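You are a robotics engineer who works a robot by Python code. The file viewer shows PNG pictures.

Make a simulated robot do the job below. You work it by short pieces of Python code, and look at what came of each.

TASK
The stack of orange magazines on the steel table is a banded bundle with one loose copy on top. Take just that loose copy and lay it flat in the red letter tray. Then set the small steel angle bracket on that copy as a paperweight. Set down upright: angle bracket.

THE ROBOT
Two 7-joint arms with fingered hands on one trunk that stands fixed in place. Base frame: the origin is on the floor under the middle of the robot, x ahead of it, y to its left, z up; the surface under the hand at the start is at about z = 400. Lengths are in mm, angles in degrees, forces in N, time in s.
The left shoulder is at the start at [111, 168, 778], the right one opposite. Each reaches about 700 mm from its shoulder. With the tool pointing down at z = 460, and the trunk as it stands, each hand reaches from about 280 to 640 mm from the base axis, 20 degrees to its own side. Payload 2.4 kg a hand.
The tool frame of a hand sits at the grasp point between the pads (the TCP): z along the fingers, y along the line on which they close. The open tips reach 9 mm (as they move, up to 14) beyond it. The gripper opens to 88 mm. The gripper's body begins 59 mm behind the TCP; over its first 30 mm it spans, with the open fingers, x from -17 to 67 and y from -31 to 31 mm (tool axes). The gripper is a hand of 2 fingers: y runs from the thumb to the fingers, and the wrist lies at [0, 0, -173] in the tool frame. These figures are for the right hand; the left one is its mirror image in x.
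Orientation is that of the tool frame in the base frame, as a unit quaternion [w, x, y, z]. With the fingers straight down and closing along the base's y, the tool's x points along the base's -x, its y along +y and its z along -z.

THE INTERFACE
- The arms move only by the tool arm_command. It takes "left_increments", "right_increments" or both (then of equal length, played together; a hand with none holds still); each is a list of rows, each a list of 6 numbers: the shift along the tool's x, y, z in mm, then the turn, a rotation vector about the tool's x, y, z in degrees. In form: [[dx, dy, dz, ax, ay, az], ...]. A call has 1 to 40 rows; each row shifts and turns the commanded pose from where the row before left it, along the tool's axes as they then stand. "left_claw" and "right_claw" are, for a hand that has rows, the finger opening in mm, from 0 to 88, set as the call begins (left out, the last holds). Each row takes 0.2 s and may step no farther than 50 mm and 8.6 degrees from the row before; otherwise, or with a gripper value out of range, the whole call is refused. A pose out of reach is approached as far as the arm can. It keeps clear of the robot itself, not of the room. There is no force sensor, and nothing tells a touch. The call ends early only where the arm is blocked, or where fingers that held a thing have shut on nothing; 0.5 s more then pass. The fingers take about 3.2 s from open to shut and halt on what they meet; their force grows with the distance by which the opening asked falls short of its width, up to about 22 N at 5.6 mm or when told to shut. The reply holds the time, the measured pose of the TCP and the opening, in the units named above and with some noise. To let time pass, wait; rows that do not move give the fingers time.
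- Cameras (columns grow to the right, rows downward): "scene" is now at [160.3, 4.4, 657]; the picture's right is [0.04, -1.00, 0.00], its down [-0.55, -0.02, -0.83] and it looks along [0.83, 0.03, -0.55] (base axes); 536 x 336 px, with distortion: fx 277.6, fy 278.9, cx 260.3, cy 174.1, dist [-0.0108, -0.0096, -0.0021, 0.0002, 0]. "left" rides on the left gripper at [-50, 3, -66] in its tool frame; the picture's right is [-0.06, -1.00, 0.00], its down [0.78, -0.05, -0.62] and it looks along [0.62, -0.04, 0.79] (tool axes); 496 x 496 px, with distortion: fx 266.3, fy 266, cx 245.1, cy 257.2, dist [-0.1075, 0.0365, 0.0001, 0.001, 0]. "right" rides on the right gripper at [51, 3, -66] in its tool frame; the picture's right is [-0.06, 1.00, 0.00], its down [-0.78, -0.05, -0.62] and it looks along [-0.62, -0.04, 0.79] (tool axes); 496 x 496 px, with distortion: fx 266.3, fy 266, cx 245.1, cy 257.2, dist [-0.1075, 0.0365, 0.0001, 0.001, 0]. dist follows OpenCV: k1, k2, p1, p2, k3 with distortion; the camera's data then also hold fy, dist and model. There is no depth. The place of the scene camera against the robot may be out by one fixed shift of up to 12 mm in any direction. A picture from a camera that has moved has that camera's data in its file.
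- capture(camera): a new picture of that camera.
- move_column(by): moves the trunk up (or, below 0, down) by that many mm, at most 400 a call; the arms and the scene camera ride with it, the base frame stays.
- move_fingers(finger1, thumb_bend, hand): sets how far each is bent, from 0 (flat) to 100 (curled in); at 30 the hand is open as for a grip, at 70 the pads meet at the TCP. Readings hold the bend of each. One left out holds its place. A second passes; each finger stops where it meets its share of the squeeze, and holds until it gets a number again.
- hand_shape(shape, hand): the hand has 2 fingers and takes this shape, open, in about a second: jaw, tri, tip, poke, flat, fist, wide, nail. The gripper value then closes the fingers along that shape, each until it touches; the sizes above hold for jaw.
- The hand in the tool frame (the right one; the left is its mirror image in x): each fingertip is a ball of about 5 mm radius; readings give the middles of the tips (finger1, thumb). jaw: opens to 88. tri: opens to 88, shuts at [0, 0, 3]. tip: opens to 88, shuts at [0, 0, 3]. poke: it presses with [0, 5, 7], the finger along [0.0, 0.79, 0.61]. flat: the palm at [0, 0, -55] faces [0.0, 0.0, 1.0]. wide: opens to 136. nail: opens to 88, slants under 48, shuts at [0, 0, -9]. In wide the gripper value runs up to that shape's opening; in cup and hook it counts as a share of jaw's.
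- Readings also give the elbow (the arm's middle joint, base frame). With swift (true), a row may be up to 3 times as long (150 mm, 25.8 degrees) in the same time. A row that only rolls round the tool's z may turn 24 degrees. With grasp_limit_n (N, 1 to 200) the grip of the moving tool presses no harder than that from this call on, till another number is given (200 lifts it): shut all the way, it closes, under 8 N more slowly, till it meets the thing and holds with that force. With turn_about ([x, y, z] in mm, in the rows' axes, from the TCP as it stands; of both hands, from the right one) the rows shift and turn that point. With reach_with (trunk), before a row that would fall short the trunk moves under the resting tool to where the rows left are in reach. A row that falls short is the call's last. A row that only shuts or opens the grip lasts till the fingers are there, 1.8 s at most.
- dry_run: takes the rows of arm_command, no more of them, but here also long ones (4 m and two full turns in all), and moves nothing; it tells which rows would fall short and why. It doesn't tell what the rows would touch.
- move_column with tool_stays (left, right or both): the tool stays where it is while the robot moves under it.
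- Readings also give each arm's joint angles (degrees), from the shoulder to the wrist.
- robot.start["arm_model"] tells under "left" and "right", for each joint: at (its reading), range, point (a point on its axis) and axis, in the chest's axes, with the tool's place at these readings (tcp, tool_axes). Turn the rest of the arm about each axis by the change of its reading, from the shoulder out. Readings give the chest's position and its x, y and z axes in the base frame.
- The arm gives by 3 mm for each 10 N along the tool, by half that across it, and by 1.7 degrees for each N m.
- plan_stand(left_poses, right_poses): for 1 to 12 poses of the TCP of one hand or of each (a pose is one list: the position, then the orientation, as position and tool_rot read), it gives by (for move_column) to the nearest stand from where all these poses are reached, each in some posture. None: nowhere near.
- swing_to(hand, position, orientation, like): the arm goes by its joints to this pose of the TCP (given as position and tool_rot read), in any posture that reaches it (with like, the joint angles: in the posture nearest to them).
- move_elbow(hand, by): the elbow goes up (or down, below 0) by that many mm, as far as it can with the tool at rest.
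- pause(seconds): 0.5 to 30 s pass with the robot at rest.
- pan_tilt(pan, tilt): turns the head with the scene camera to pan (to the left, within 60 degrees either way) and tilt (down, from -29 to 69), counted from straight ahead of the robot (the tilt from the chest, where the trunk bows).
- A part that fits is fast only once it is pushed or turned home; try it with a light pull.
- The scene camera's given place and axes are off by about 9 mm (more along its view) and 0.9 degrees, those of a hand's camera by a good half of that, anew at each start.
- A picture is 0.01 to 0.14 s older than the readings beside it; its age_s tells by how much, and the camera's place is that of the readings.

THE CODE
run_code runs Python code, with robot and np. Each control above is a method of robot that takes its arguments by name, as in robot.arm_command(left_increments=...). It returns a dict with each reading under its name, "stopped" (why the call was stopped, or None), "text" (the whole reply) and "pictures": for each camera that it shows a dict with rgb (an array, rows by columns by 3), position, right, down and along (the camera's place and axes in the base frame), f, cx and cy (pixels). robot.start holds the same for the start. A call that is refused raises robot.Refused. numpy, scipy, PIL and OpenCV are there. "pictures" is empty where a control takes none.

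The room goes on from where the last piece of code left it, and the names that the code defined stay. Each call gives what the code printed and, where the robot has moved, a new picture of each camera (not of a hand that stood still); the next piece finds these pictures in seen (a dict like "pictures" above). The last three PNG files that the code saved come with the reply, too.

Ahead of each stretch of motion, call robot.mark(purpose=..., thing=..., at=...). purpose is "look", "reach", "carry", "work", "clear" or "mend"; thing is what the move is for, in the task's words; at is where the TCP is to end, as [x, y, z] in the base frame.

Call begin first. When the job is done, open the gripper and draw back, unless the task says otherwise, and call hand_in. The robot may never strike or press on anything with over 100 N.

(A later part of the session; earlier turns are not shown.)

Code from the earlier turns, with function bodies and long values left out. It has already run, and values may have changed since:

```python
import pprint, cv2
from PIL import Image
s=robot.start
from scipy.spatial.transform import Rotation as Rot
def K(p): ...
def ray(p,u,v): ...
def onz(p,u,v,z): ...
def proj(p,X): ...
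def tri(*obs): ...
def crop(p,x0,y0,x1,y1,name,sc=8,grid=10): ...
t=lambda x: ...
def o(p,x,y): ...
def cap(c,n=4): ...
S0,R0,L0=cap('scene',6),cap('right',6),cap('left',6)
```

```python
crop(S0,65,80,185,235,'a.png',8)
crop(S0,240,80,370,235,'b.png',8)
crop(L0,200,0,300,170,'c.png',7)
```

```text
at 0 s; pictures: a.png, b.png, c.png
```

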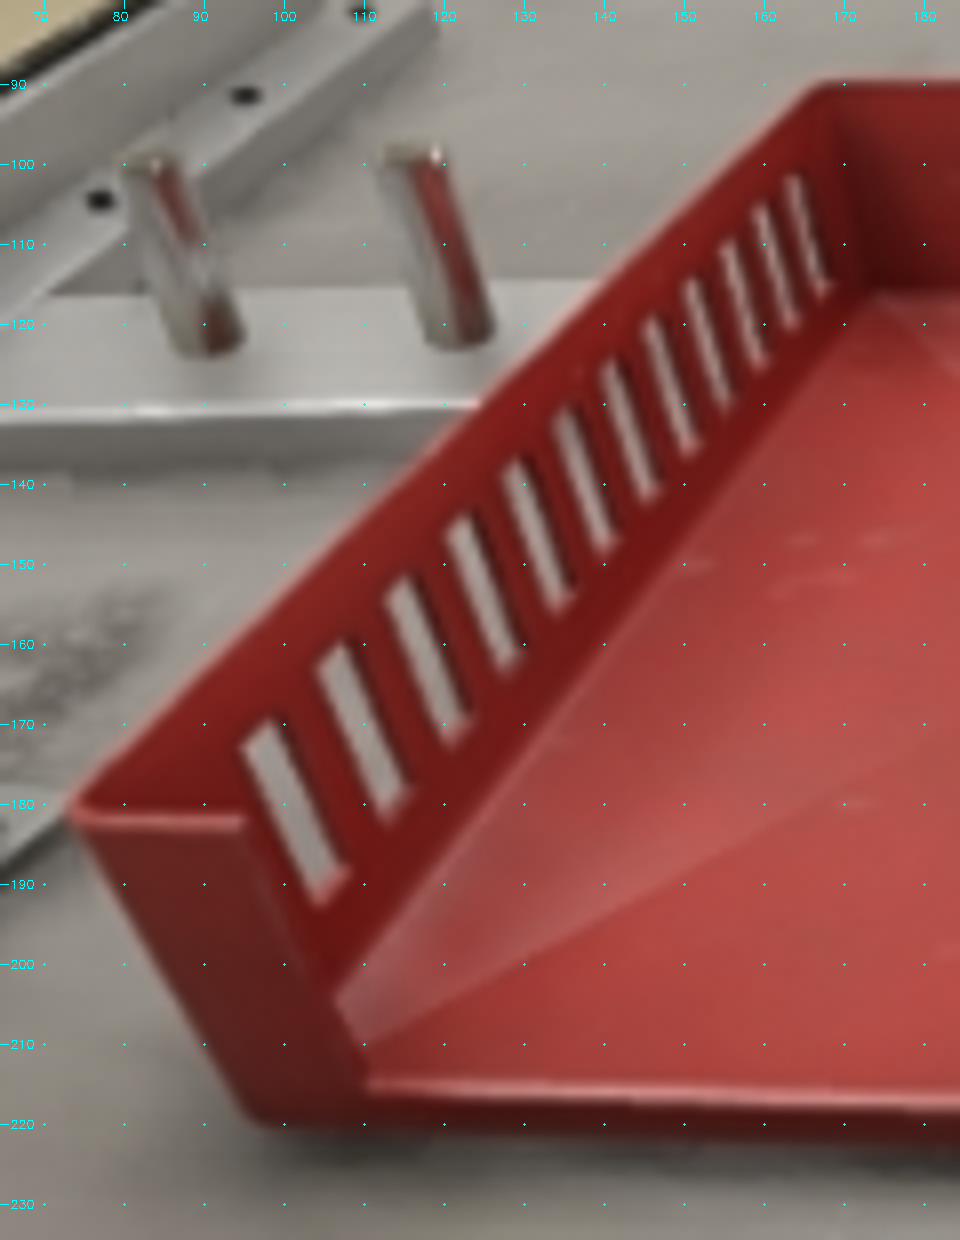

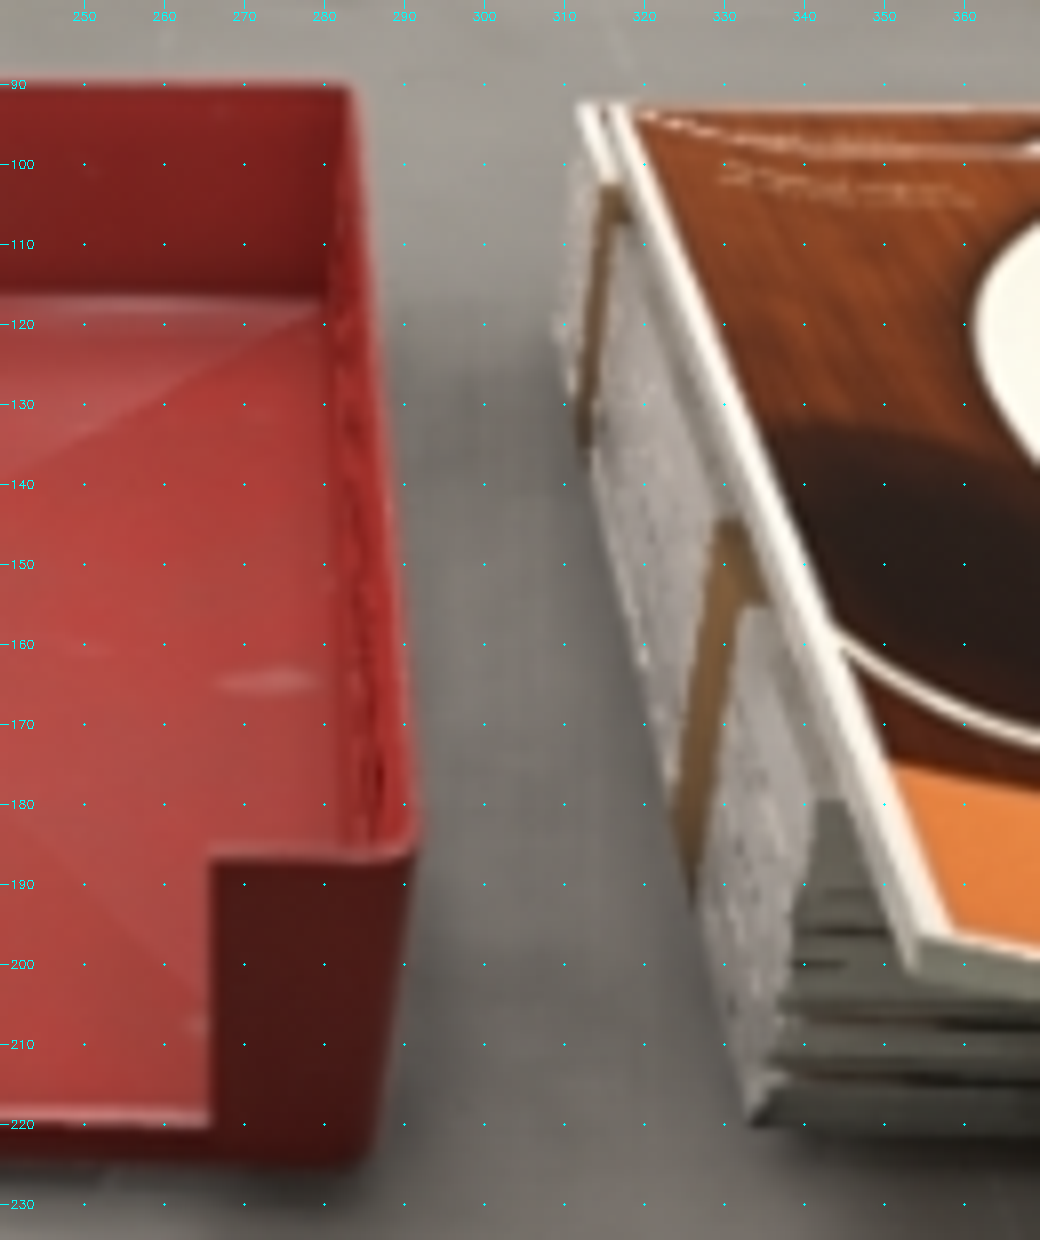

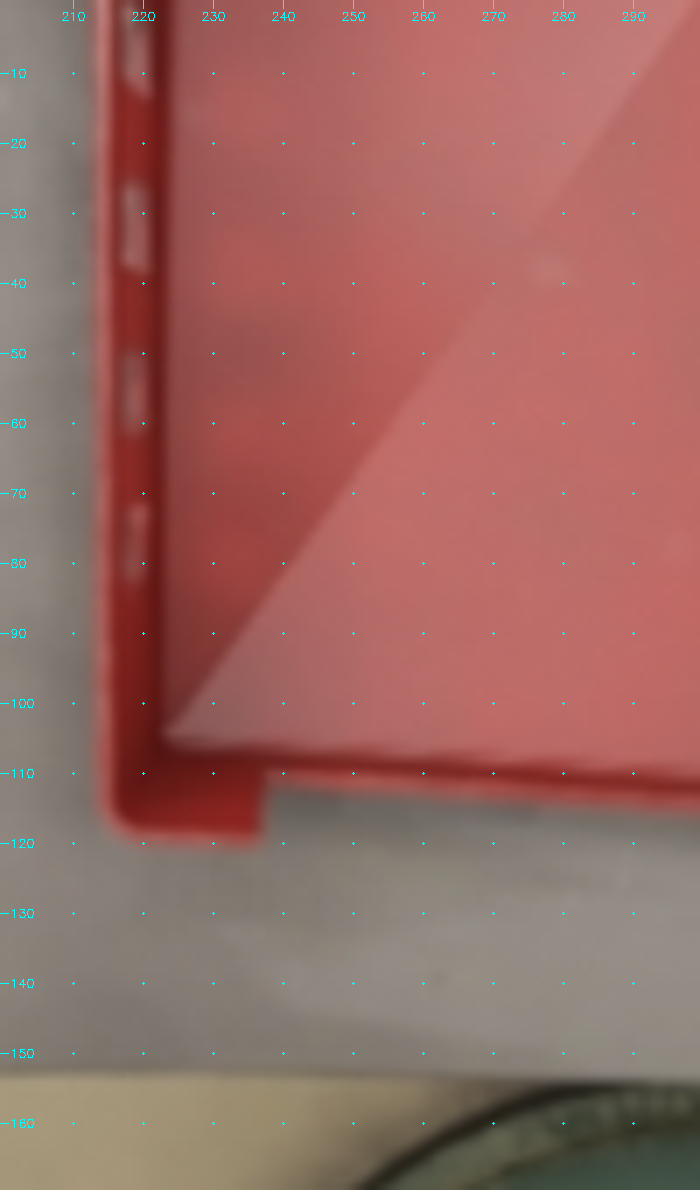

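```python
from scipy.optimize import least_squares
PIC={'S0':('scene',S0),'R0':('right',R0),'L0':('left',L0)}
OBS={
'cNL':[('S0',353.6,196.2),('R0',295.8,83.8),('L0',437.2,166)],
'cNLo':[('S0',358.8,195.8),('R0',291.3,86.5),('L0',440.7,164)],
'cOr':[('S0',350.2,174.6),('R0',290,122),('L0',454,137.6)],
'cFL':[('S0',315.7,92.6),('R0',286,293.3)],
'cFR':[('S0',420.5,91.5),('R0',176.3,299.5)],
'bFL':[('S0',311.5,92.3),('R0',284.2,306.3)],
'pod1':[('S0',487,160),('R0',153.5,163.3)],
'plate':[('S0',459,183.5),('R0',186.5,127.3)],
'tFR':[('S0',283.2,90),('R0',314.7,309.5)],
'tFRb':[('S0',280.2,116.7),('R0',319,286.5)],
'tNR':[('S0',290.2,186.3),('R0',342.3,114.7),('L0',403.2,132.3)],
'tNL':[('S0',73.5,181.2),('L0',215.5,118)],
'lipLt':[('S0',95,182.5),('L0',237,119.5)],
'lipLb':[('S0',110.5,215.2),('L0',237.7,110.7)],
'lipRt':[('S0',265.7,186.3),('L0',383.3,131.5)],
'lipRb':[('S0',265.6,219.2),('L0',368.5,120.7)],
'brTR':[('S0',28.5,155.7),('L0',144.8,81.3)],
'brTR2':[('S0',31.3,153.3),('L0',145.2,75.6)],
'brBolt':[('S0',60,181.7),('L0',152.8,49.8)],
'brBR':[('S0',51.5,200.3),('L0',161.3,76.5)],
'bNLb':[('S0',333.3,220),('L0',423,117)],
'bNLt':[('S0',341.3,179.3),('L0',450.3,124.5)],
'band1':[('S0',332,155.3),('L0',471.5,75)],
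'tabFR':[('S0',t(1044),t(178)),('R0',t(653),t(1238))],
'pin':[('S0',116,98.5),('R0',494,276)],
'boxTL':[('S0',t(787),t(90)),('R0',t(878),t(1459))],
'boxTR':[('S0',t(855),t(90)),('R0',t(803),t(1459))],
}
LEVEL=[('tFR','tNR'),('tNR','tNL'),('lipLt','lipRt'),('lipLb','lipRb'),('brBR','bNLb'),('tabFR','bNLb'),('cNL','cFL'),('bFL','bNLt')]
CAMS=['scene','right','left']
def corr(p,e):
    M=np.stack([p['right'],p['down'],p['along']],1)
    M2=M@Rot.from_rotvec(np.radians(e[3:])).as_matrix()
    q=dict(p); q['position']=np.array(p['position'])+M@e[:3]; q['right'],q['down'],q['along']=M2.T
    return q
KNOWN=[]  # (pic,u,v,X,sigma_px)
def BA(verbose=True):
    names=list(OBS); X0=np.array([tri(*[(PIC[a][1],u,v) for a,u,v in OBS[n]])[0] for n in names])
    def res(x):
        E=x[:18].reshape(3,6); X=x[18:].reshape(-1,3); P={k:corr(p,E[CAMS.index(c)]) for k,(c,p) in PIC.items()}
        r=[E[0]/[7,7,9,.55,.55,.55],E[1]/[2.5,2.5,4,.3,.3,.3],E[2]/[2.5,2.5,4,.3,.3,.3]]
        for i,n in enumerate(names):
            for a,u,v in OBS[n]: r.append((proj(P[a],X[i])[0]-[u,v])/.6)
        for a,b in LEVEL: r.append([(X[names.index(a),2]-X[names.index(b),2])/1.0])
        for a,u,v,Y,sg in KNOWN: r.append((proj(P[a],Y)[0]-[u,v])/sg)
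        return np.concatenate(r)
    sol=least_squares(res,np.r_[np.zeros(18),X0.ravel()],loss='soft_l1',f_scale=2,x_scale='jac')
    E=sol.x[:18].reshape(3,6); X=sol.x[18:].reshape(-1,3)
    C=np.sqrt(np.diag(np.linalg.inv(sol.jac.T@sol.jac)))[18:].reshape(-1,3)
    P={k:corr(p,E[CAMS.index(c)]) for k,(c,p) in PIC.items()}
    if verbose:
        print(E.round(2))
        for i,n in enumerate(names): print(n,X[i].round(1),C[i].round(1),[round(float(np.linalg.norm(proj(P[a],X[i])[0]-[u,v])),1) for a,u,v in OBS[n]])
    return E,dict(zip(names,X)),P
np.set_printoptions(suppress=True,precision=2,linewidth=160)
E,PT,P=BA()
```

```text
[[-4.07  8.83 -0.57 -0.19 -0.35 -0.1 ]
 [ 0.71 -0.63  3.45  0.07  0.11  0.19]
 [ 1.21  1.2  -5.59 -0.08  0.28  0.16]]
cNL [366.3 -71.1 485.8] [2.5 2.4 4.7] [0.1, 0.2, 0.1]
cNLo [368.7 -76.2 484.5] [2.5 2.4 4.7] [0.6, 0.4, 0.4]
cOr [404.2 -76.2 485. ] [2.6 2.4 4.7] [0.2, 0.2, 0.4]
cFL [677.5 -73.1 486. ] [5.4 2.8 4.7] [0.4, 0.3]
cFR [ 673.5 -263.6  492.6] [6.1 4.8 5.1] [0.1, 0.1]
bFL [728.5 -72.7 470.8] [6.1 2.9 4.9] [0.4, 0.4]
pod1 [ 439.7 -241.9  485.8] [2.9 4.1 4.9] [0.1, 0.1]
plate [ 404.1 -194.7  476.5] [2.7 3.5 4.9] [0.6, 0.8]
tFR [742.1 -14.  470.8] [6.2 2.8 4.9] [0.2, 0.1]
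tFRb [730.3  -1.8 418.5] [7.5 5.1 6.5] [3.6, 3.0]
tNR [401.3 -13.3 470.7] [2.6 2.2 4.8] [0.4, 0.3, 0.3]
tNL [399.3 230.4 470.8] [2.7 3.4 4.8] [0.1, 0.1]
lipLt [398.5 204.3 470.6] [2.7 3.2 4.8] [0.4, 0.6]
lipLb [401.1 204.  419.4] [2.7 3.3 5.4] [0.1, 0.2]
lipRt [399.5  13.5 470.6] [2.6 2.2 4.8] [0.0, 0.0]
lipRb [402.7  13.6 419.2] [2.7 2.3 5.4] [0.3, 0.4]
brTR [437.6 310.3 479.7] [2.9 4.4 4.9] [0.5, 0.6]
brTR2 [442.9 309.6 480.2] [2.9 4.4 4.9] [0.1, 0.1]
brBolt [468.3 314.8 418.6] [3.2 4.6 5.7] [0.3, 0.3]
brBR [437.8 310.  409.4] [3.  4.6 5.6] [0.4, 0.4]
bNLb [414.7 -71.3 409.8] [2.8 2.6 5.6] [0.2, 0.2]
bNLt [416.8 -72.3 470.7] [2.7 2.5 4.8] [0.6, 0.7]
band1 [470.3 -70.  470.4] [2.9 2.5 4.8] [0.3, 0.2]
tabFR [1378.5 -294.6  409.7] [19.6  7.1  5.7] [0.7, 0.6]
pin [681.7 318.5 468.8] [6.2 5.4 5.4] [0.5, 0.4]
boxTL [3895.9  151.1  232.3] [245.9  20.6  31.5] [0.2, 0.2]
boxTR [3738.1 -114.5  251.9] [227.7  14.8  29.1] [0.0, 0.0]
at 0 s; pictures: none, as the robot has not moved
```

```python
from scipy.spatial.transform import Slerp
print('copy NR',onz(P['R0'],117.3,98.7,492), 'near mid',onz(P['R0'],205,88,476),'table NR',onz(P['R0'],94,91,409))
def q2R(q): return Rot.from_quat([q[1],q[2],q[3],q[0]])
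def R2q(R): q=R.as_quat(); return [q[3],q[0],q[1],q[2]]
last=dict(s)
CMD={h:(np.array(s[h+'_position']),q2R(s[h+'_tool_rot'])) for h in('left','right')}
def side(pitch=0,yaw=0,up=1,roll=0):
    M=np.array([[0,up,0],[0,0,up],[1,0,0]],float).T
    return Rot.from_euler('z',yaw,degrees=True)*Rot.from_euler('y',pitch,degrees=True)*Rot.from_euler('x',roll,degrees=True)*Rot.from_matrix(M)
def rows_from(start,poses):
    p,R=start; rows=[]
    for p2,R2 in poses:
        p2=np.array(p2,float)
        rows.append([float(v) for v in np.r_[R.inv().apply(p2-p),(R.inv()*R2).as_rotvec(degrees=True)]]); p,R=p2,R2
    return rows
def lin(start,wps,step=35,ang=7):
    p,R=start; out=[]
    for p2,R2 in wps:
        p2=np.array(p2,float)
        n=int(max(1,np.ceil(np.linalg.norm(p2-p)/step),np.ceil(np.degrees((R.inv()*R2).magnitude())/ang)))
        sl=Slerp([0,1],Rot.concatenate([R,R2]))
        for i in range(1,n+1): out.append((p+(p2-p)*i/n,sl(i/n)))
        p,R=p2,R2
    return out
for up in(1,-1):
    wps=[([325,-168,480],side(0,0,up)),([398,-168,473],side(0,0,up)),([398,-168,530],side(0,0,up)),([440,108,530],side(0,0,up)),([440,108,470],side(10,0,up)),([440,108,430],side(25,0,up)),([370,108,460],side(25,0,up))]
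    r=robot.dry_run(right_increments=rows_from(CMD['right'],wps)); print(up,r['text'])
```

```text
copy NR [ 365.05 -261.14  492.  ] near mid [ 364.81 -168.13  476.  ] table NR [ 358.94 -325.91  409.  ]
1 right hand would fall short: row 1, 2, 3, 4, 5, 6, 7 (row 1: joint 4 at its end (1 is at the shoulder); short by 206.0 mm and 90.0 degrees; another posture of the arm reaches the last pose; with reach_with the robot looks for a place from which the rows are in reach)
right fingertips at the last pose, as now bent (base frame): [[393.0, 108.0, 504.0], [351.0, 108.0, 416.0]]
-1 right hand would fall short: row 1, 2, 3, 4 (row 1: joint 4 at its end (1 is at the shoulder); short by 197.0 mm and 86.0 degrees; another posture of the arm reaches the last pose; with reach_with the robot looks for a place from which the rows are in reach)
right fingertips at the last pose, as now bent (base frame): [[352.0, 108.0, 415.0], [392.0, 108.0, 504.0]]
at 0 s; pictures: scene
```

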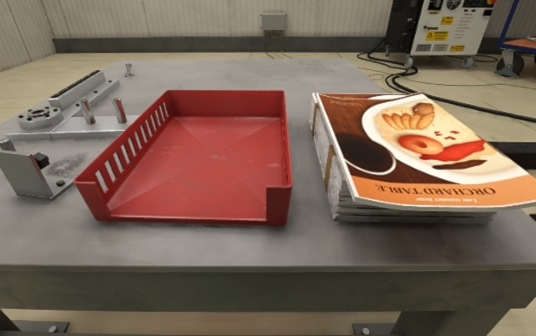

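```python
AM=s['arm_model']
def chest(r=None):
    r=r or last; return np.array(r['chest position']),np.array(r['chest axes']).T
def fk(h,q,ch=None):
    m=AM[h]; c,A=ch or chest(); R=np.eye(3); T=np.zeros(3); pts=[]
    for i in range(7):
        pt=np.array(m['point'][i]); ax=np.array(m['axis'][i]); ax=ax/np.linalg.norm(ax)
        pts.append(c+A@(R@pt+T))
        Ri=Rot.from_rotvec(ax*np.radians(q[i]-m['at'][i])).as_matrix()
        T=T+R@(pt-Ri@pt); R=R@Ri
    return c+A@(R@np.array(m['tcp'])+T),Rot.from_matrix(A@R@np.array(m['tool_axes']).T),np.array(pts)
def ik(h,p,R,q0,ch=None,w=.02):
    lo,hi=np.array(AM[h]['range']).T
    def f(q):
        a,B,_=fk(h,q,ch); return np.r_[a-p,3*(B*R.inv()).as_rotvec(degrees=True),w*(q-q0)]
    so=least_squares(f,np.clip(q0,lo+.01,hi-.01),bounds=(lo,hi),max_nfev=60); return so.x,np.linalg.norm(so.fun[:6])
q0=np.array(s['right_joint angles']); a,B,pts=fk('right',q0); print(a,pts)
rng=np.random.default_rng(0); lo,hi=np.array(AM['right']['range']).T
for up in(1,-1):
  for nm,p,R in [('pre',[335,-168,473],side(0,0,up)),('place',[440,108,440],side(20,0,up))]:
    print(up,nm); out=[]
    for k in range(14):
        q,e=ik('right',np.array(p),R,q0 if k==0 else rng.uniform(lo,hi))
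        if e<1: print('  ',k,q.round(0),fk('right',q)[2][3].round(0))
```

```text
[ 386.5  -127.18  746.26] [[ 110.11 -103.    778.17]
 [ 110.11 -167.1   778.19]
 [ 167.65 -224.24  782.02]
 [ 317.97 -340.13  805.26]
 [ 356.68 -277.85  847.13]
 [ 385.94 -127.04  919.32]
 [ 386.21 -127.09  864.33]]
1 pre
   0 [  71.   45. -140.  120.  -65. -114.  125.] [ 252. -344.  628.]
   1 [  72.   43. -141.  120.  116.  115.  -54.] [ 256. -341.  629.]
   4 [ -23.   19.  -13.  120. -124.  -28.  132.] [ -52. -250.  576.]
   10 [ -24.  -13.    9.  120.  136.  -23. -141.] [ -61. -111.  574.]
   11 [ 16.  55. -72. 120. -86. -77. 116.] [ 102. -375.  603.]
   12 [ 34.  57. -94. 120. -80. -87. 117.] [ 146. -378.  610.]
   13 [ -24.   13.   -9.  120. -136.  -23.  141.] [ -60. -226.  575.]
1 place
   0 [  71.   -4. -112.   83.  -18.  -95.  112.] [ 307. -122.  596.]
   1 [  93.  -20. -140.   83.   16.  -95.  140.] [338. -59. 677.]
   5 [ 17. -15. -46.  83. -76. -50.  71.] [109. -77. 522.]
   6 [  90.  -17. -137.   83.   12.  -96.  137.] [338. -68. 668.]
   7 [  31.   -6.  -64.   83.  119.   67. -101.] [ 166. -117.  517.]
   10 [  10.  -23.  -36.   83.   94.   39. -112.] [ 83. -47. 536.]
   12 [ 57.  -1. -96.  83. -34. -88.  98.] [ 265. -136.  557.]
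-1 pre
   0 [  72.   43. -141.  120.  -64. -115.  -54.] [ 256. -341.  629.]
   1 [ -22.  -23.   17.  120.  -62.   32. -127.] [-44. -69. 577.]
   2 [ -25.    4.   -3.  120. -164.  -18.  -14.] [ -68. -186.  573.]
   4 [ -25.    4.   -3.  120. -164.  -18.  -14.] [ -68. -186.  573.]
   5 [-25.   2.  -1. 120.   9.  17. 172.] [ -68. -178.  573.]
   6 [170. 137. 142. 120. -98. -54. -64.] [  19. -339.  588.]
   7 [-22. -23.  17. 120. 118. -32.  53.] [-44. -69. 577.]
   9 [ 23.  56. -80. 120.  96.  81. 116.] [ 119. -377.  606.]
   11 [  7.  53. -60. 120.  91.  70. 115.] [  77. -368.  598.]
   12 [ 35.  57. -94. 120. -80. -88. -63.] [ 148. -378.  610.]
-1 place
   0 [  95.  -23. -144.   83.   20.  -94.  -36.] [337. -47. 687.]
   3 [ 50.  -1. -87.  83. -42. -83. -88.] [ 240. -137.  542.]
   4 [ 44.  -1. -80.  83. 132.  79.  88.] [ 219. -134.  531.]
   5 [ 10. -23. -36.  83.  94.  39.  68.] [ 83. -47. 536.]
   6 [ 41.  -2. -76.  83. 129.  76.  85.] [ 206. -131.  526.]
   8 [  10.  -23.  -36.   83.  -86.  -39. -112.] [ 83. -47. 536.]
   9 [ 41.  -2. -77.  83. -51. -77. -95.] [ 208. -132.  527.]
   10 [  93.  -20. -140.   83. -164.   95.  140.] [338. -58. 677.]
   11 [ 40.  -2. -75.  83. 128.  75.  84.] [ 201. -130.  525.]
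   13 [  75.   -6. -118.   83.  -12.  -96.  -63.] [ 317. -114.  610.]
at 0 s; pictures: none, as the robot has not moved
```

```python
for e in(130,135,140,144):
    q=q0.copy(); q[3]=e; pts=fk('right',q)[2]; print(e,np.linalg.norm(pts[5]-pts[1]))
SH=np.array([110.,-167,778])
def bez(P,u):
    P=[np.array(p,float) for p in P]
    while len(P)>1: P=[a*(1-u)+b*u for a,b in zip(P[:-1],P[1:])]
    return P[0]
p0,Rs=CMD['right']; p1=np.array([330,-167,472.]); R1=side(0,0,-1)
rv=(R1*Rs.inv()).as_rotvec()
HP=np.array([[x,y,z] for x in(-17,17) for y in(-45,45) for z in(9,-30,-60)]+[[70,y,z] for y in(-31,31) for z in(-55,-95)]+[[x,y,-173] for x in(-50,50) for y in(-50,50)])
def boxd(X,lo,hi):
    d=np.maximum(np.array(lo)-X,X-np.array(hi)); return np.linalg.norm(np.maximum(d,0),axis=1)+np.minimum(d.max(1),0)
def path(x,us):
    return [(bez([p0,x[:3],x[3:6],p1],u),Rot.from_rotvec(bez([np.zeros(3),x[6:9]/150,x[9:12]/150,rv],u))*Rs) for u in us]
def cost(x):
    ps=path(x,np.linspace(0,1,21)); r=[]
    for (a,A),(b,B) in zip(ps[:-1],ps[1:]): r+=list((b-a)*.3)+list((B*A.inv()).as_rotvec()*60)
    for a,A in ps:
        w=a+A.apply([0,0,-173]); r.append(max(0,255-np.linalg.norm(w-SH)))
        X=a+A.apply(HP); r.append(max(0,27-boxd(X,[365,-270,400],[730,240,495]).min())*2)
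    return np.array(r)
x0=np.r_[p0+(p1-p0)/3+[50,-30,0],p0+(p1-p0)*2/3+[30,-30,0],rv*50,rv*100]
so=least_squares(cost,x0,max_nfev=80)
ps=path(so.x,np.linspace(0,1,21)); q=q0
for a,A in ps[::2]:
    q,e=ik('right',a,A,q); w=a+A.apply([0,0,-173])
    print(a.round(0),A.apply([0,0,1]),w.round(0),round(np.linalg.norm(w-SH)),q.round(0),round(e,1),boxd(a+A.apply(HP),[365,-270,400],[730,240,495]).min().round(0))
rows=rows_from(CMD['right'],ps[1:]); print(np.abs(np.array(rows)).max(0))
print(robot.dry_run(right_increments=rows)['text'])
```

```text
130 270.12445705007656
135 250.40234773809345
140 230.21790163473497
144 213.76598844705347
[ 392. -127.  743.] [-0. -0. -1.] [ 392. -127.  916.] 317 [ 115.   44.  -63.  118.  107. -115.  -12.] 0.0 239.0
[ 387. -114.  709.] [ 0.07 -0.19 -0.98] [376. -81. 879.] 297 [ 118.   39.  -73.  123.  100. -115.  -10.] 0.0 196.0
[ 380. -103.  677.] [ 0.15 -0.36 -0.92] [353. -41. 836.] 280 [ 120.   33.  -85.  128.   94. -115.   -6.] 0.0 155.0
[370. -95. 646.] [ 0.26 -0.5  -0.83] [325.  -9. 790.] 267 [ 122.   25.  -97.  131.   88. -115.   -1.] 0.0 119.0
[359. -91. 617.] [ 0.37 -0.59 -0.71] [294.  11. 741.] 259 [ 123.   15. -109.  133.   83. -115.    4.] 0.0 87.0
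[348. -90. 589.] [ 0.5  -0.63 -0.59] [261.  19. 691.] 255 [ 123.    4. -120.  134.   79. -115.   11.] 0.0 56.0
[338. -94. 563.] [ 0.64 -0.62 -0.46] [228.  13. 642.] 254 [ 121.   -7. -133.  134.   74. -115.   17.] 0.0 33.0
[ 330. -104.  538.] [ 0.77 -0.55 -0.33] [197.  -8. 595.] 257 [ 117.  -19. -146.  133.   70. -115.   25.] 0.0 27.0
[ 325. -118.  515.] [ 0.88 -0.42 -0.21] [173. -45. 551.] 265 [ 116.  -19. -147.  134.   67. -115.   21.] 41.8 31.0
[ 325. -139.  493.] [ 0.97 -0.24 -0.1 ] [158. -98. 510.] 281 [ 115.  -13. -147.  136.   57. -115.   10.] 88.8 31.0
[ 330. -167.  472.] [1. 0. 0.] [ 157. -167.  472.] 310 [  70.   44. -140.  120.  -65. -115.  -55.] 0.0 26.0
[14.48 11.42 17.16  5.58  7.14  2.72]
right hand would fall short: row 15, 16, 17, 18, 19, 20 (row 15: joint 3, 6 at its end (1 is at the shoulder); short by 13.0 mm and 6.0 degrees; another posture of the arm reaches the last pose; with reach_with the robot looks for a place from which the rows are in reach)
right fingertips at the last pose, as now bent (base frame): [[333.0, -167.0, 424.0], [332.0, -167.0, 522.0]]
at 0 s; pictures: scene
```

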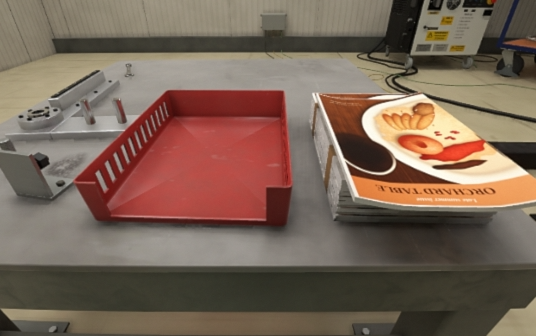

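```python
q0f,_=ik('right',p0,Rs,q0)
q1,_=ik('right',p1,R1,np.array([16,55,-72,120,-86,-77,-64.]))
def pathq(x,us): 
    qs=[bez([q0f,x[:7],x[7:],q1],u) for u in us]
    return qs,[fk('right',q) for q in qs]
def cost(x):
    qs,ps=pathq(x,np.linspace(0,1,15)); r=[]
    for (a,A,_),(b,B,_) in zip(ps[:-1],ps[1:]): r+=list((b-a)*.3)+list((B*A.inv()).as_rotvec()*50)
    r+=list(np.diff(qs,axis=0).ravel()*.3)
    for q,(a,A,pts) in zip(qs,ps):
        r.append(max(0,q[3]-137)*3); r.append(max(0,-114-q[5])*3); r.append(max(0,pts[5][1]+127))
        X=a+A.apply(HP); r.append(max(0,27-boxd(X,[365,-270,400],[730,240,495]).min())*2)
    return np.array(r)
so=least_squares(cost,np.r_[q0f+(q1-q0f)/3,q0f+(q1-q0f)*2/3],max_nfev=40)
qs,ps=pathq(so.x,np.linspace(0,1,25))
for q,(a,A,pts) in list(zip(qs,ps))[::2]:
    print(a.round(0),A.apply([0,0,1]),pts[5].round(0),pts[3].round(0),q.round(0),boxd(a+A.apply(HP),[365,-270,400],[730,240,495]).min().round(0))
rows=rows_from(CMD['right'],[(a,A) for a,A,_ in ps[1:]]); print(np.linalg.norm(np.array(rows)[:,:3],axis=1),np.linalg.norm(np.array(rows)[:,3:],axis=1))
r=robot.dry_run(right_increments=rows); print(r)
```

```text
[ 392. -127.  743.] [-0. -0. -1.] [ 392. -127.  916.] [ 319. -339.  804.] [ 115.   44.  -63.  118.  107. -115.  -12.] 239.0
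[ 377. -150.  704.] [-0.04 -0.08 -1.  ] [ 384. -136.  876.] [ 303. -358.  790.] [ 112.   50.  -67.  124.  105. -114.  -17.] 196.0
[ 368. -175.  656.] [-0.06 -0.18 -0.98] [ 377. -144.  826.] [ 289. -372.  769.] [ 106.   54.  -72.  129.   97. -113.  -22.] 143.0
[ 359. -201.  606.] [-0.04 -0.29 -0.95] [ 366. -150.  772.] [ 274. -382.  746.] [  98.   58.  -77.  133.   84. -114.  -27.] 89.0
[ 349. -226.  559.] [ 0.   -0.41 -0.91] [ 348. -155.  717.] [ 257. -389.  721.] [  89.   60.  -81.  136.   68. -114.  -31.] 38.0
[ 337. -248.  518.] [ 0.09 -0.52 -0.85] [ 321. -158.  665.] [ 238. -393.  698.] [  78.   62.  -84.  138.   48. -114.  -35.] 25.0
[ 325. -263.  486.] [ 0.22 -0.59 -0.78] [ 288. -161.  620.] [ 217. -395.  676.] [  67.   63.  -87.  138.   27. -114.  -39.] 27.0
[ 315. -269.  464.] [ 0.38 -0.62 -0.69] [ 250. -162.  583.] [ 194. -396.  657.] [  56.   63.  -89.  138.    6. -113.  -43.] 28.0
[ 309. -265.  452.] [ 0.56 -0.59 -0.59] [ 213. -163.  554.] [ 170. -394.  642.] [  45.   62.  -89.  136.  -16. -110.  -48.] 26.0
[ 306. -250.  450.] [ 0.73 -0.51 -0.46] [ 180. -163.  530.] [ 148. -391.  629.] [  35.   61.  -88.  133.  -38. -106.  -52.] 29.0
[ 308. -227.  457.] [ 0.88 -0.37 -0.31] [ 156. -162.  510.] [ 127. -387.  619.] [ 27.  60. -85. 130. -57. -99. -56.] 33.0
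[ 315. -197.  466.] [ 0.97 -0.2  -0.14] [ 147. -163.  491.] [ 110. -381.  610.] [ 20.  58. -80. 125. -74. -90. -60.] 37.0
[ 330. -167.  472.] [ 1.  0. -0.] [ 157. -167.  472.] [ 100. -374.  602.] [ 16.  55. -72. 120. -87. -77. -64.] 26.0
[22.99 24.93 26.6  27.81 28.46 28.52 27.96 26.81 25.09 22.88 20.24 17.26 14.09 10.89  8.05  6.31  6.63  8.6  11.08 13.42 15.29 16.51 17.07 17.3 ] [3.27 3.18 3.24 3.4  3.61 3.83 4.07 4.29 4.51 4.73 4.94 5.17 5.41 5.68 5.98 6.29 6.61 6.93 7.23 7.52 7.77 7.99 8.17 8.29]
{'stopped': None, 'text': 'every row is in reach\nright fingertips at the last pose, as now bent (base frame): [[333.0, -167.0, 424.0], [332.0, -167.0, 522.0]]', 'every row is in reach': '', 'right fingertips at the last pose, as now bent (base frame)': [[333.0, -167.0, 424.0], [332.0, -167.0, 522.0]], 'pictures': {}}
at 0 s; pictures: scene
```

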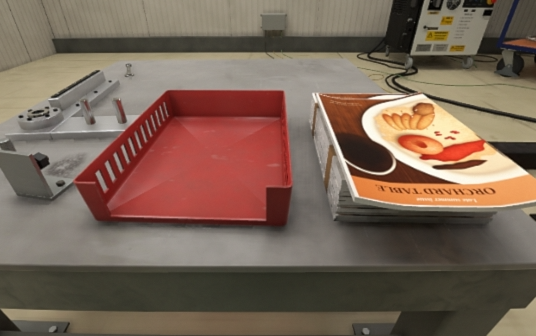

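```python
app=[(a,A) for a,A,_ in ps[1:-1]]+[(p1,R1)]
up=-1
rest=[([398,-168,473],side(0,0,up)),([398,-168,530],side(0,0,up)),([440,108,530],side(0,0,up)),([440,108,470],side(10,0,up)),([440,108,430],side(25,0,up)),([370,108,460],side(25,0,up))]
r=robot.dry_run(right_increments=rows_from(CMD['right'],app+rest)); print(r['text'])
def show(r,h):
    print('stopped',r['stopped'],'t',r['time']); R=q2R(r[h+'_tool_rot'])
    print(h,r[h+'_position'],'z',R.apply([0,0,1]).round(3),'y',R.apply([0,1,0]).round(3),'w',r[h+'_gripper_width'],r[h+'_bend'],r[h+'_fingertips'],r[h+'_joint angles'],r[h+'_elbow'],r['chest position'])
def go(h,poses,claw=None,**kw):
    global last
    a={h+'_increments':rows_from(CMD[h],poses)}
    if claw is not None: a[h+'_claw']=claw
    r=robot.arm_command(**a,**kw); last=r
    CMD[h]=(np.array(poses[-1][0],float),poses[-1][1])
    show(r,h)
    dp=np.array(r[h+'_position'])-CMD[h][0]; da=(q2R(r[h+'_tool_rot'])*CMD[h][1].inv()).as_rotvec(degrees=True)
    print('err',dp,da)
    if r['stopped'] or np.linalg.norm(dp)>6: CMD[h]=(np.array(r[h+'_position']),q2R(r[h+'_tool_rot'])); print(r['text'])
    return r
if 'every row is in reach' in r['text']:
    robot.mark(purpose='reach',thing='loose copy',at=[398,-167,472])
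    r=go('right',app,40)
```

```text
every row is in reach
right fingertips at the last pose, as now bent (base frame): [[352.0, 108.0, 415.0], [392.0, 108.0, 504.0]]
stopped None t 5.5
right [330.1, -167.4, 472.6] z [1. 0. 0.] y [ 0.  0. -1.] w 40.2 [52.0, 51.0] [[-0.7, 24.0, 2.6], [0.1, -24.7, 2.7]] [49.4, 54.2, -113.8, 120.2, -76.9, -98.6, -61.7] [183.6, -370.1, 613.2] [95.5, 1.6, 784.6]
err [ 0.1 -0.4  0.6] [ 0.   -0.11  0.11]
at 5 s; pictures: scene, right
```

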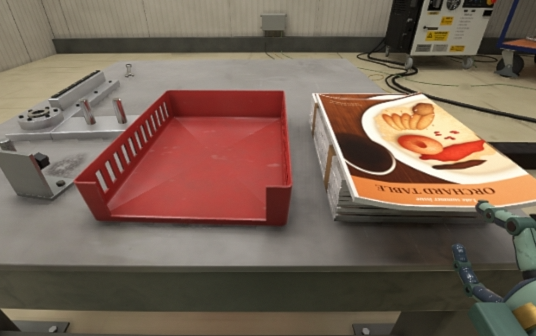

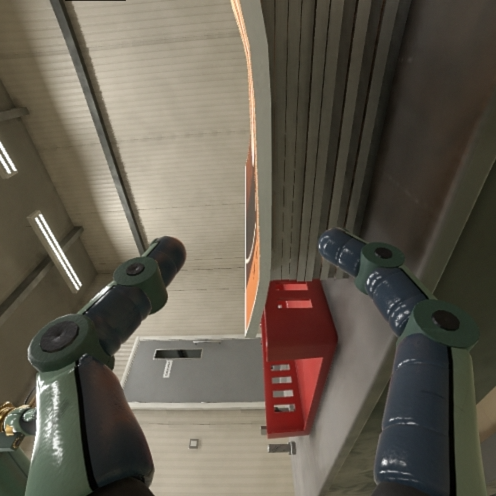

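```python
S1,R1p=cap('scene',4),cap('right',4)
for p in (S1,R1p): print(p['position'],p['along'],p['right'])
crop(R1p,225,215,365,470,'a.png',6)
crop(S1,420,180,536,336,'b.png',8)
Image.fromarray(R1p['rgb']).rotate(-90).resize((1488,1488),Image.LANCZOS).save('c.png')
```

```text
[159.7   4.3 657.1] [ 0.83  0.03 -0.55] [ 0.04 -1.   -0.  ]
[ 262.7 -217.7  470.7] [0.79 0.62 0.04] [ 0.    0.06 -1.  ]
at 5 s; pictures: a.png, b.png, c.png
```

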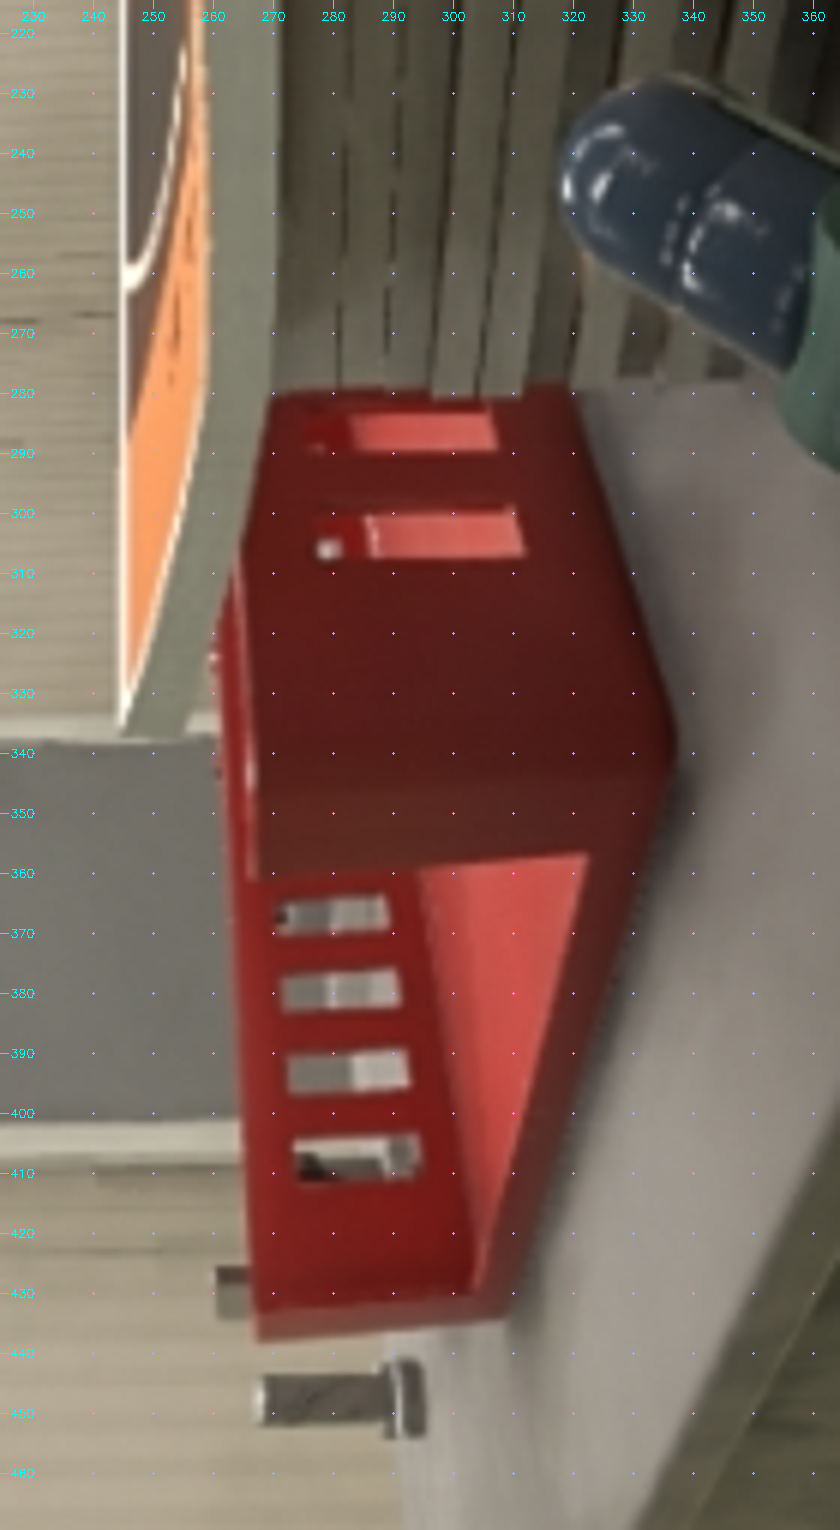

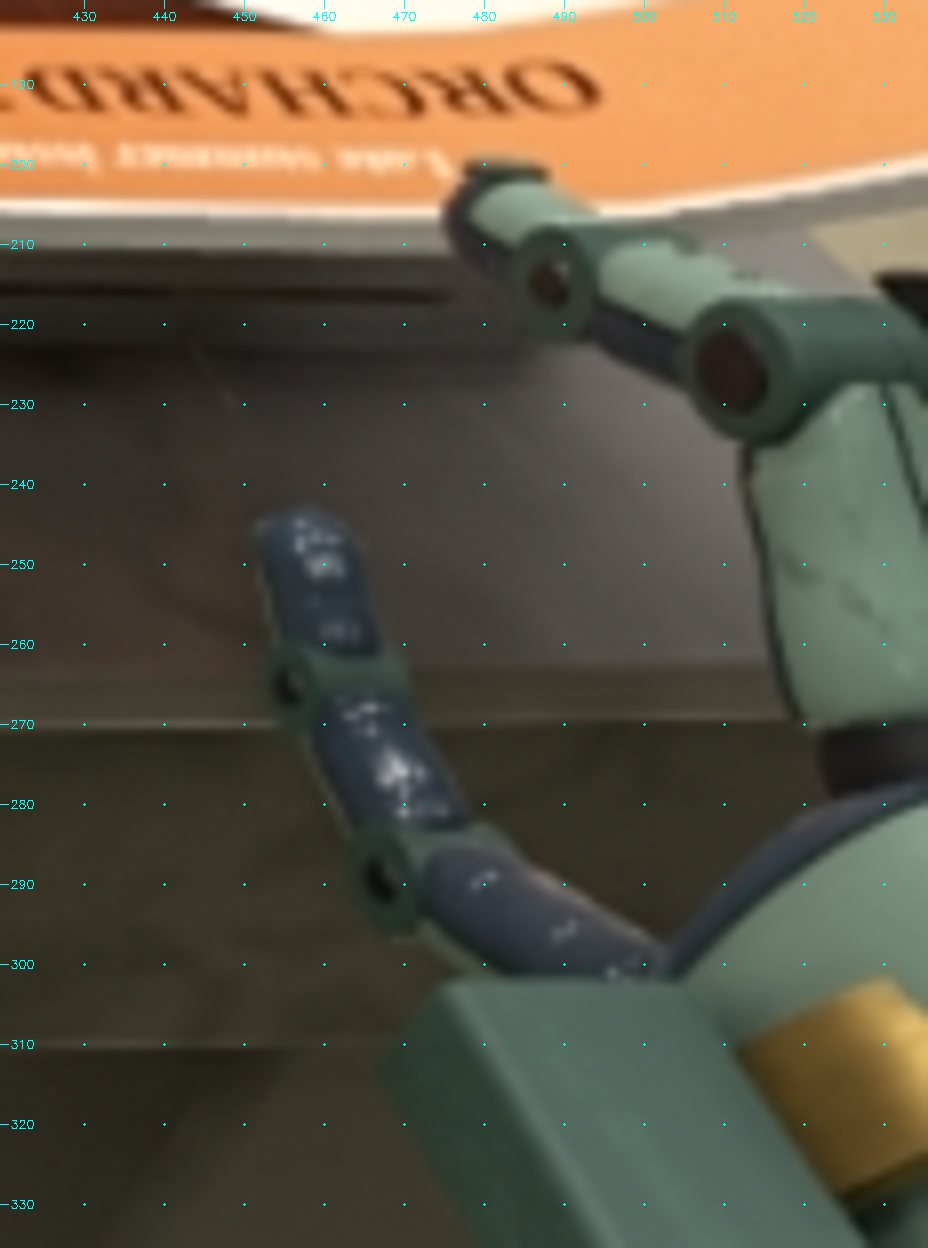

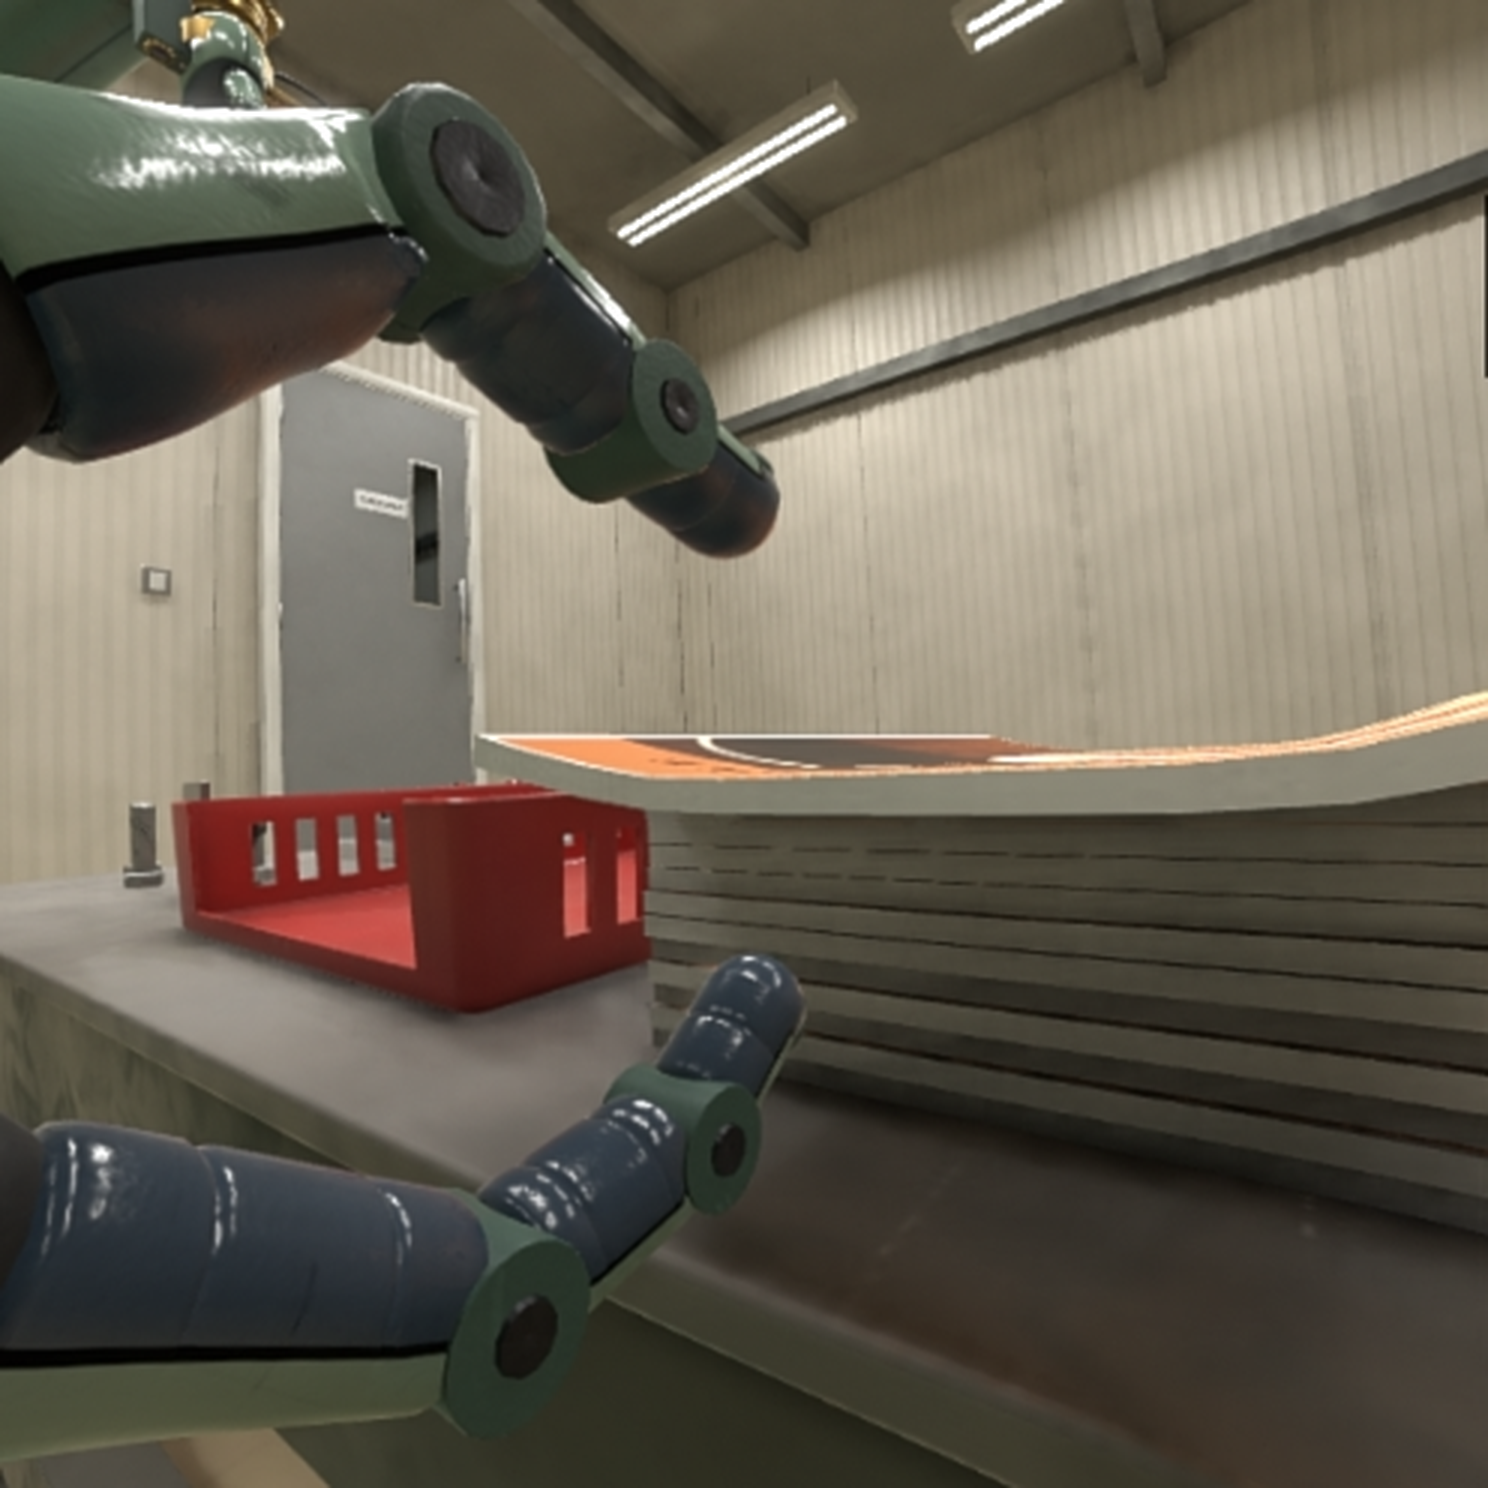

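```python
PIC['S1']=('scene',S1); PIC['R1']=('right',R1p)
OBS.pop('tFRb',None)
OBS['cNL'].append(('R1',244.3,337.3))
OBS['lipRt'].append(('R1',266.3,361.3)); OBS['lipRb'].append(('R1',322.5,356.7))
OBS['lipLt'].append(('R1',266.8,433.3)); OBS['lipLb'].append(('R1',303.5,430))
OBS['bNLb'].append(('R1',353,277.5))
def tipsW(r,h): return np.array(r[h+'_position'])+q2R(r[h+'_tool_rot']).apply(r[h+'_fingertips'])
tw=tipsW(last,'right'); tw0=tipsW(s,'right'); tl0=tipsW(s,'left')
print(proj(R1p,tw),proj(corr(S1,E[0]),tw),proj(R0,tw0),proj(L0,tl0))
KNOWN[:]=[('R1',333.5,243.5,tw[0],3),('R1',168,253,tw[1],3),('S1',458,249,tw[0],1.3),('S1',482,206.5,tw[1],1.3)]
E,PT,P=BA()
def onx(p,u,v,x):
    o,d=ray(p,u,v); return o+d*(x-o[0])/d[0]
def un(X,Y): return t(Y),495-t(X)
for X,Y in[(660,779),(660,810),(900,772),(900,815),(1150,760),(1150,813),(1350,745),(1350,803),(1480,715),(1480,780)]:
    print(X,Y,onx(P['R1'],*un(X,Y),PT['cNL'][0]-1))
print('copy NR',onz(P['R0'],117.3,98.7,PT['cNL'][2]+4))
```

```text
[[322.56 243.92]
 [173.75 249.11]] [[458.48 252.84]
 [482.74 212.85]] [[392.84 239.08]
 [105.43 256.12]] [[ 89.56 241.94]
 [387.95 254.75]]
[[-1.58 12.79  0.5  -0.38 -0.57 -0.28]
 [-0.78 -0.57  6.94  0.23  0.14 -0.26]
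 [ 1.45 -0.3  -5.64  0.02  0.15 -0.02]]
cNL [367.3 -73.5 479.8] [0.7 0.8 0.6] [0.3, 0.1, 0.5, 0.4]
cNLo [369.6 -78.6 478.2] [0.8 0.9 1. ] [0.7, 0.4, 0.5]
cOr [405.5 -78.4 478.6] [0.8 0.8 1. ] [0.3, 0.2, 0.4]
cFL [680.3 -73.7 479.8] [2.2 1.3 1. ] [0.2, 0.1]
cFR [ 679.5 -266.6  485.4] [3.3 1.8 2.1] [0.2, 0.2]
bFL [732.1 -73.  463.9] [2.8 1.4 1.3] [0.3, 0.2]
pod1 [ 442.7 -246.   479.3] [1.2 1.2 1.5] [0.3, 0.4]
plate [ 406.3 -198.4  469.9] [1.  1.  1.3] [0.5, 0.6]
tFR [745.2 -13.7 463.8] [2.9 1.7 1.2] [0.1, 0.1]
tNR [402.4 -15.  463.8] [0.8 1.  0.9] [0.3, 0.3, 0.4]
tNL [399.8 232.1 463.6] [1.2 2.2 1.1] [0.1, 0.1]
lipLt [399.1 205.4 463.9] [1.1 2.1 1. ] [0.7, 0.5, 0.3]
lipLb [401.9 205.3 411.8] [1.  2.1 1.2] [0.4, 0.1, 0.3]
lipRt [400.4  12.1 464.3] [0.8 1.2 0.8] [0.3, 0.2, 0.4]
lipRb [403.4  12.5 411.9] [0.8 1.2 1. ] [0.6, 0.5, 0.4]
brTR [438.7 313.8 472. ] [1.4 2.8 1.4] [0.5, 0.6]
brTR2 [444.1 313.  472.5] [1.4 2.8 1.4] [0.1, 0.1]
brBolt [470.  318.7 409.5] [1.5 3.  1.8] [0.2, 0.2]
brBR [439.2 314.3 398.9] [1.4 2.9 1.4] [0.5, 0.4]
bNLb [416.3 -75.  398.2] [0.9 0.9 1.1] [2.6, 0.9, 1.1]
bNLt [418.3 -74.6 464. ] [0.9 1.  1.1] [0.6, 0.7]
band1 [472.5 -72.2 463.7] [1.  1.1 1.1] [0.1, 0.1]
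tabFR [1396.8 -294.7  398.2] [10.5  3.5  1.5] [0.9, 0.8]
pin [681.6 320.1 461.6] [3.9 4.4 2.4] [0.6, 0.5]
boxTL [3892.1  168.6  217.4] [208.1  18.7  29.4] [0.0, 0.0]
boxTR [3750.7  -97.9  236. ] [193.9  10.   27.6] [0.2, 0.2]
660 779 [ 366.27 -126.09  469.64]
660 810 [ 366.27 -125.81  464.56]
900 772 [ 366.27 -168.59  469.61]
900 815 [ 366.27 -168.3   463.94]
1150 760 [ 366.27 -199.06  470.04]
1150 813 [ 366.27 -198.77  464.15]
1350 745 [ 366.27 -217.75  470.82]
1350 803 [ 366.27 -217.45  465.07]
1480 715 [ 366.27 -227.84  473.13]
1480 780 [ 366.27 -227.5   467.12]
copy NR [ 367.54 -266.57  483.84]
at 5 s; pictures: none, as the robot has not moved
```

```python
def intool(p,u,v,r,h,x):
    o,d=ray(p,u,v); R=q2R(r[h+'_tool_rot']); o=R.inv().apply(o-r[h+'_position']); d=R.inv().apply(d)
    return o+d*(x-o[0])/d[0]
for nm,a,b,w in[('fDIP',(728,1150),(455.5,265),7),('fPIP',(527,1335),(467,289),9),('tDIP',(680,405),(488,215),7),('tPIP',(480,175),(511,225.5),9)]:
    print(nm,intool(P['R1'],*un(*a),last,'right',w),intool(P['S1'],*b,last,'right',-w))
for a in[(705,985),(660,1060),(620,1078),(560,1135),(490,1190),(440,1190),(250,1155),(70,1122),(800,1020),(700,1230),(600,1300),(300,1415),(10,1450)]:
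    print(a,intool(P['R1'],*un(*a),last,'right',0))
print('PIP rim',intool(P['R1'],*un(500,1437),last,'right',8))
for nm,a,w in[('fDIP',(1306,768),7),('fPIP',(1372,972),9),('tDIP',(221,815),7),('tPIP',(180,1005),9)]:
    print(nm,intool(P['R0'],t(a[0]),t(a[1]),s,'right',w))
```

```text
fDIP [  7.    32.04 -11.48] [ -7.    30.62 -10.51]
fPIP [  9.    33.57 -33.73] [ -9.    31.85 -33.82]
tDIP [  7.   -28.11 -13.52] [ -7.   -30.41 -12.2 ]
tPIP [  9.   -35.41 -34.26] [ -9.   -40.32 -33.85]
(705, 985) [ 0.  21.1 -4.9]
(660, 1060) [  0.    26.   -11.44]
(620, 1078) [  0.    25.94 -16.31]
(560, 1135) [  0.    28.14 -22.87]
(490, 1190) [  0.    29.56 -29.36]
(440, 1190) [  0.    27.89 -33.23]
(250, 1155) [  0.    21.04 -44.77]
(70, 1122) [  0.    16.39 -52.71]
(800, 1020) [ 0.   28.87 11.01]
(700, 1230) [ 0.   43.22 -7.2 ]
(600, 1300) [  0.    42.83 -19.79]
(300, 1415) [  0.    36.75 -42.98]
(10, 1450) [  0.    29.77 -54.95]
PIP rim [  8.    39.23 -35.3 ]
fDIP [  7.    46.13 -12.06]
fPIP [  9.    37.06 -33.88]
tDIP [  7.   -45.68 -11.89]
tPIP [  9.   -36.25 -33.14]
at 5 s; pictures: none, as the robot has not moved
```

```python
def ease(n):
    u=np.arange(1,n+1)/n; return .5-.5*np.cos(np.pi*u)
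def curve(h,ctrl,R2,n):
    p,R=CMD[h]; sl=Slerp([0,1],Rot.concatenate([R,R2]))
    return [(bez([p]+list(ctrl),u),sl(min(1,u))) for u in ease(n)]
B=lambda pitch,yaw=0,roll=0: side(pitch,yaw,-1,roll)
chk=[([402,-170,467],B(0)),([402,-170,520],B(-20)),([410,-170,570],B(-28)),([445,109,570],B(-28)),([450,109,500],B(-10)),([450,109,440],B(28)),([390,109,440],B(40))]
print(robot.dry_run(right_increments=rows_from(CMD['right'],chk))['text'])
robot.mark(purpose='reach',thing='loose copy',at=[401,-170,467])
r=go('right',curve('right',[[355,-170,467],[401,-170,467]],B(0),6),28)
```

```text
every row is in reach
right fingertips at the last pose, as now bent (base frame): [[375.0, 109.0, 420.0], [407.0, 109.0, 458.0]]
stopped None t 7.6
right [400.4, -170.6, 466.4] z [1. 0. 0.] y [ 0.  0. -1.] w 28.4 [58.0, 57.0] [[0.5, 19.2, 3.5], [0.6, -19.6, 2.8]] [55.8, 53.3, -107.4, 114.3, -67.8, -88.6, -58.2] [207.8, -368.9, 622.3] [95.7, 1.6, 784.5]
err [-0.6 -0.6 -0.6] [ 0.23 -0.11  0.11]
at 8 s; pictures: scene, right
```

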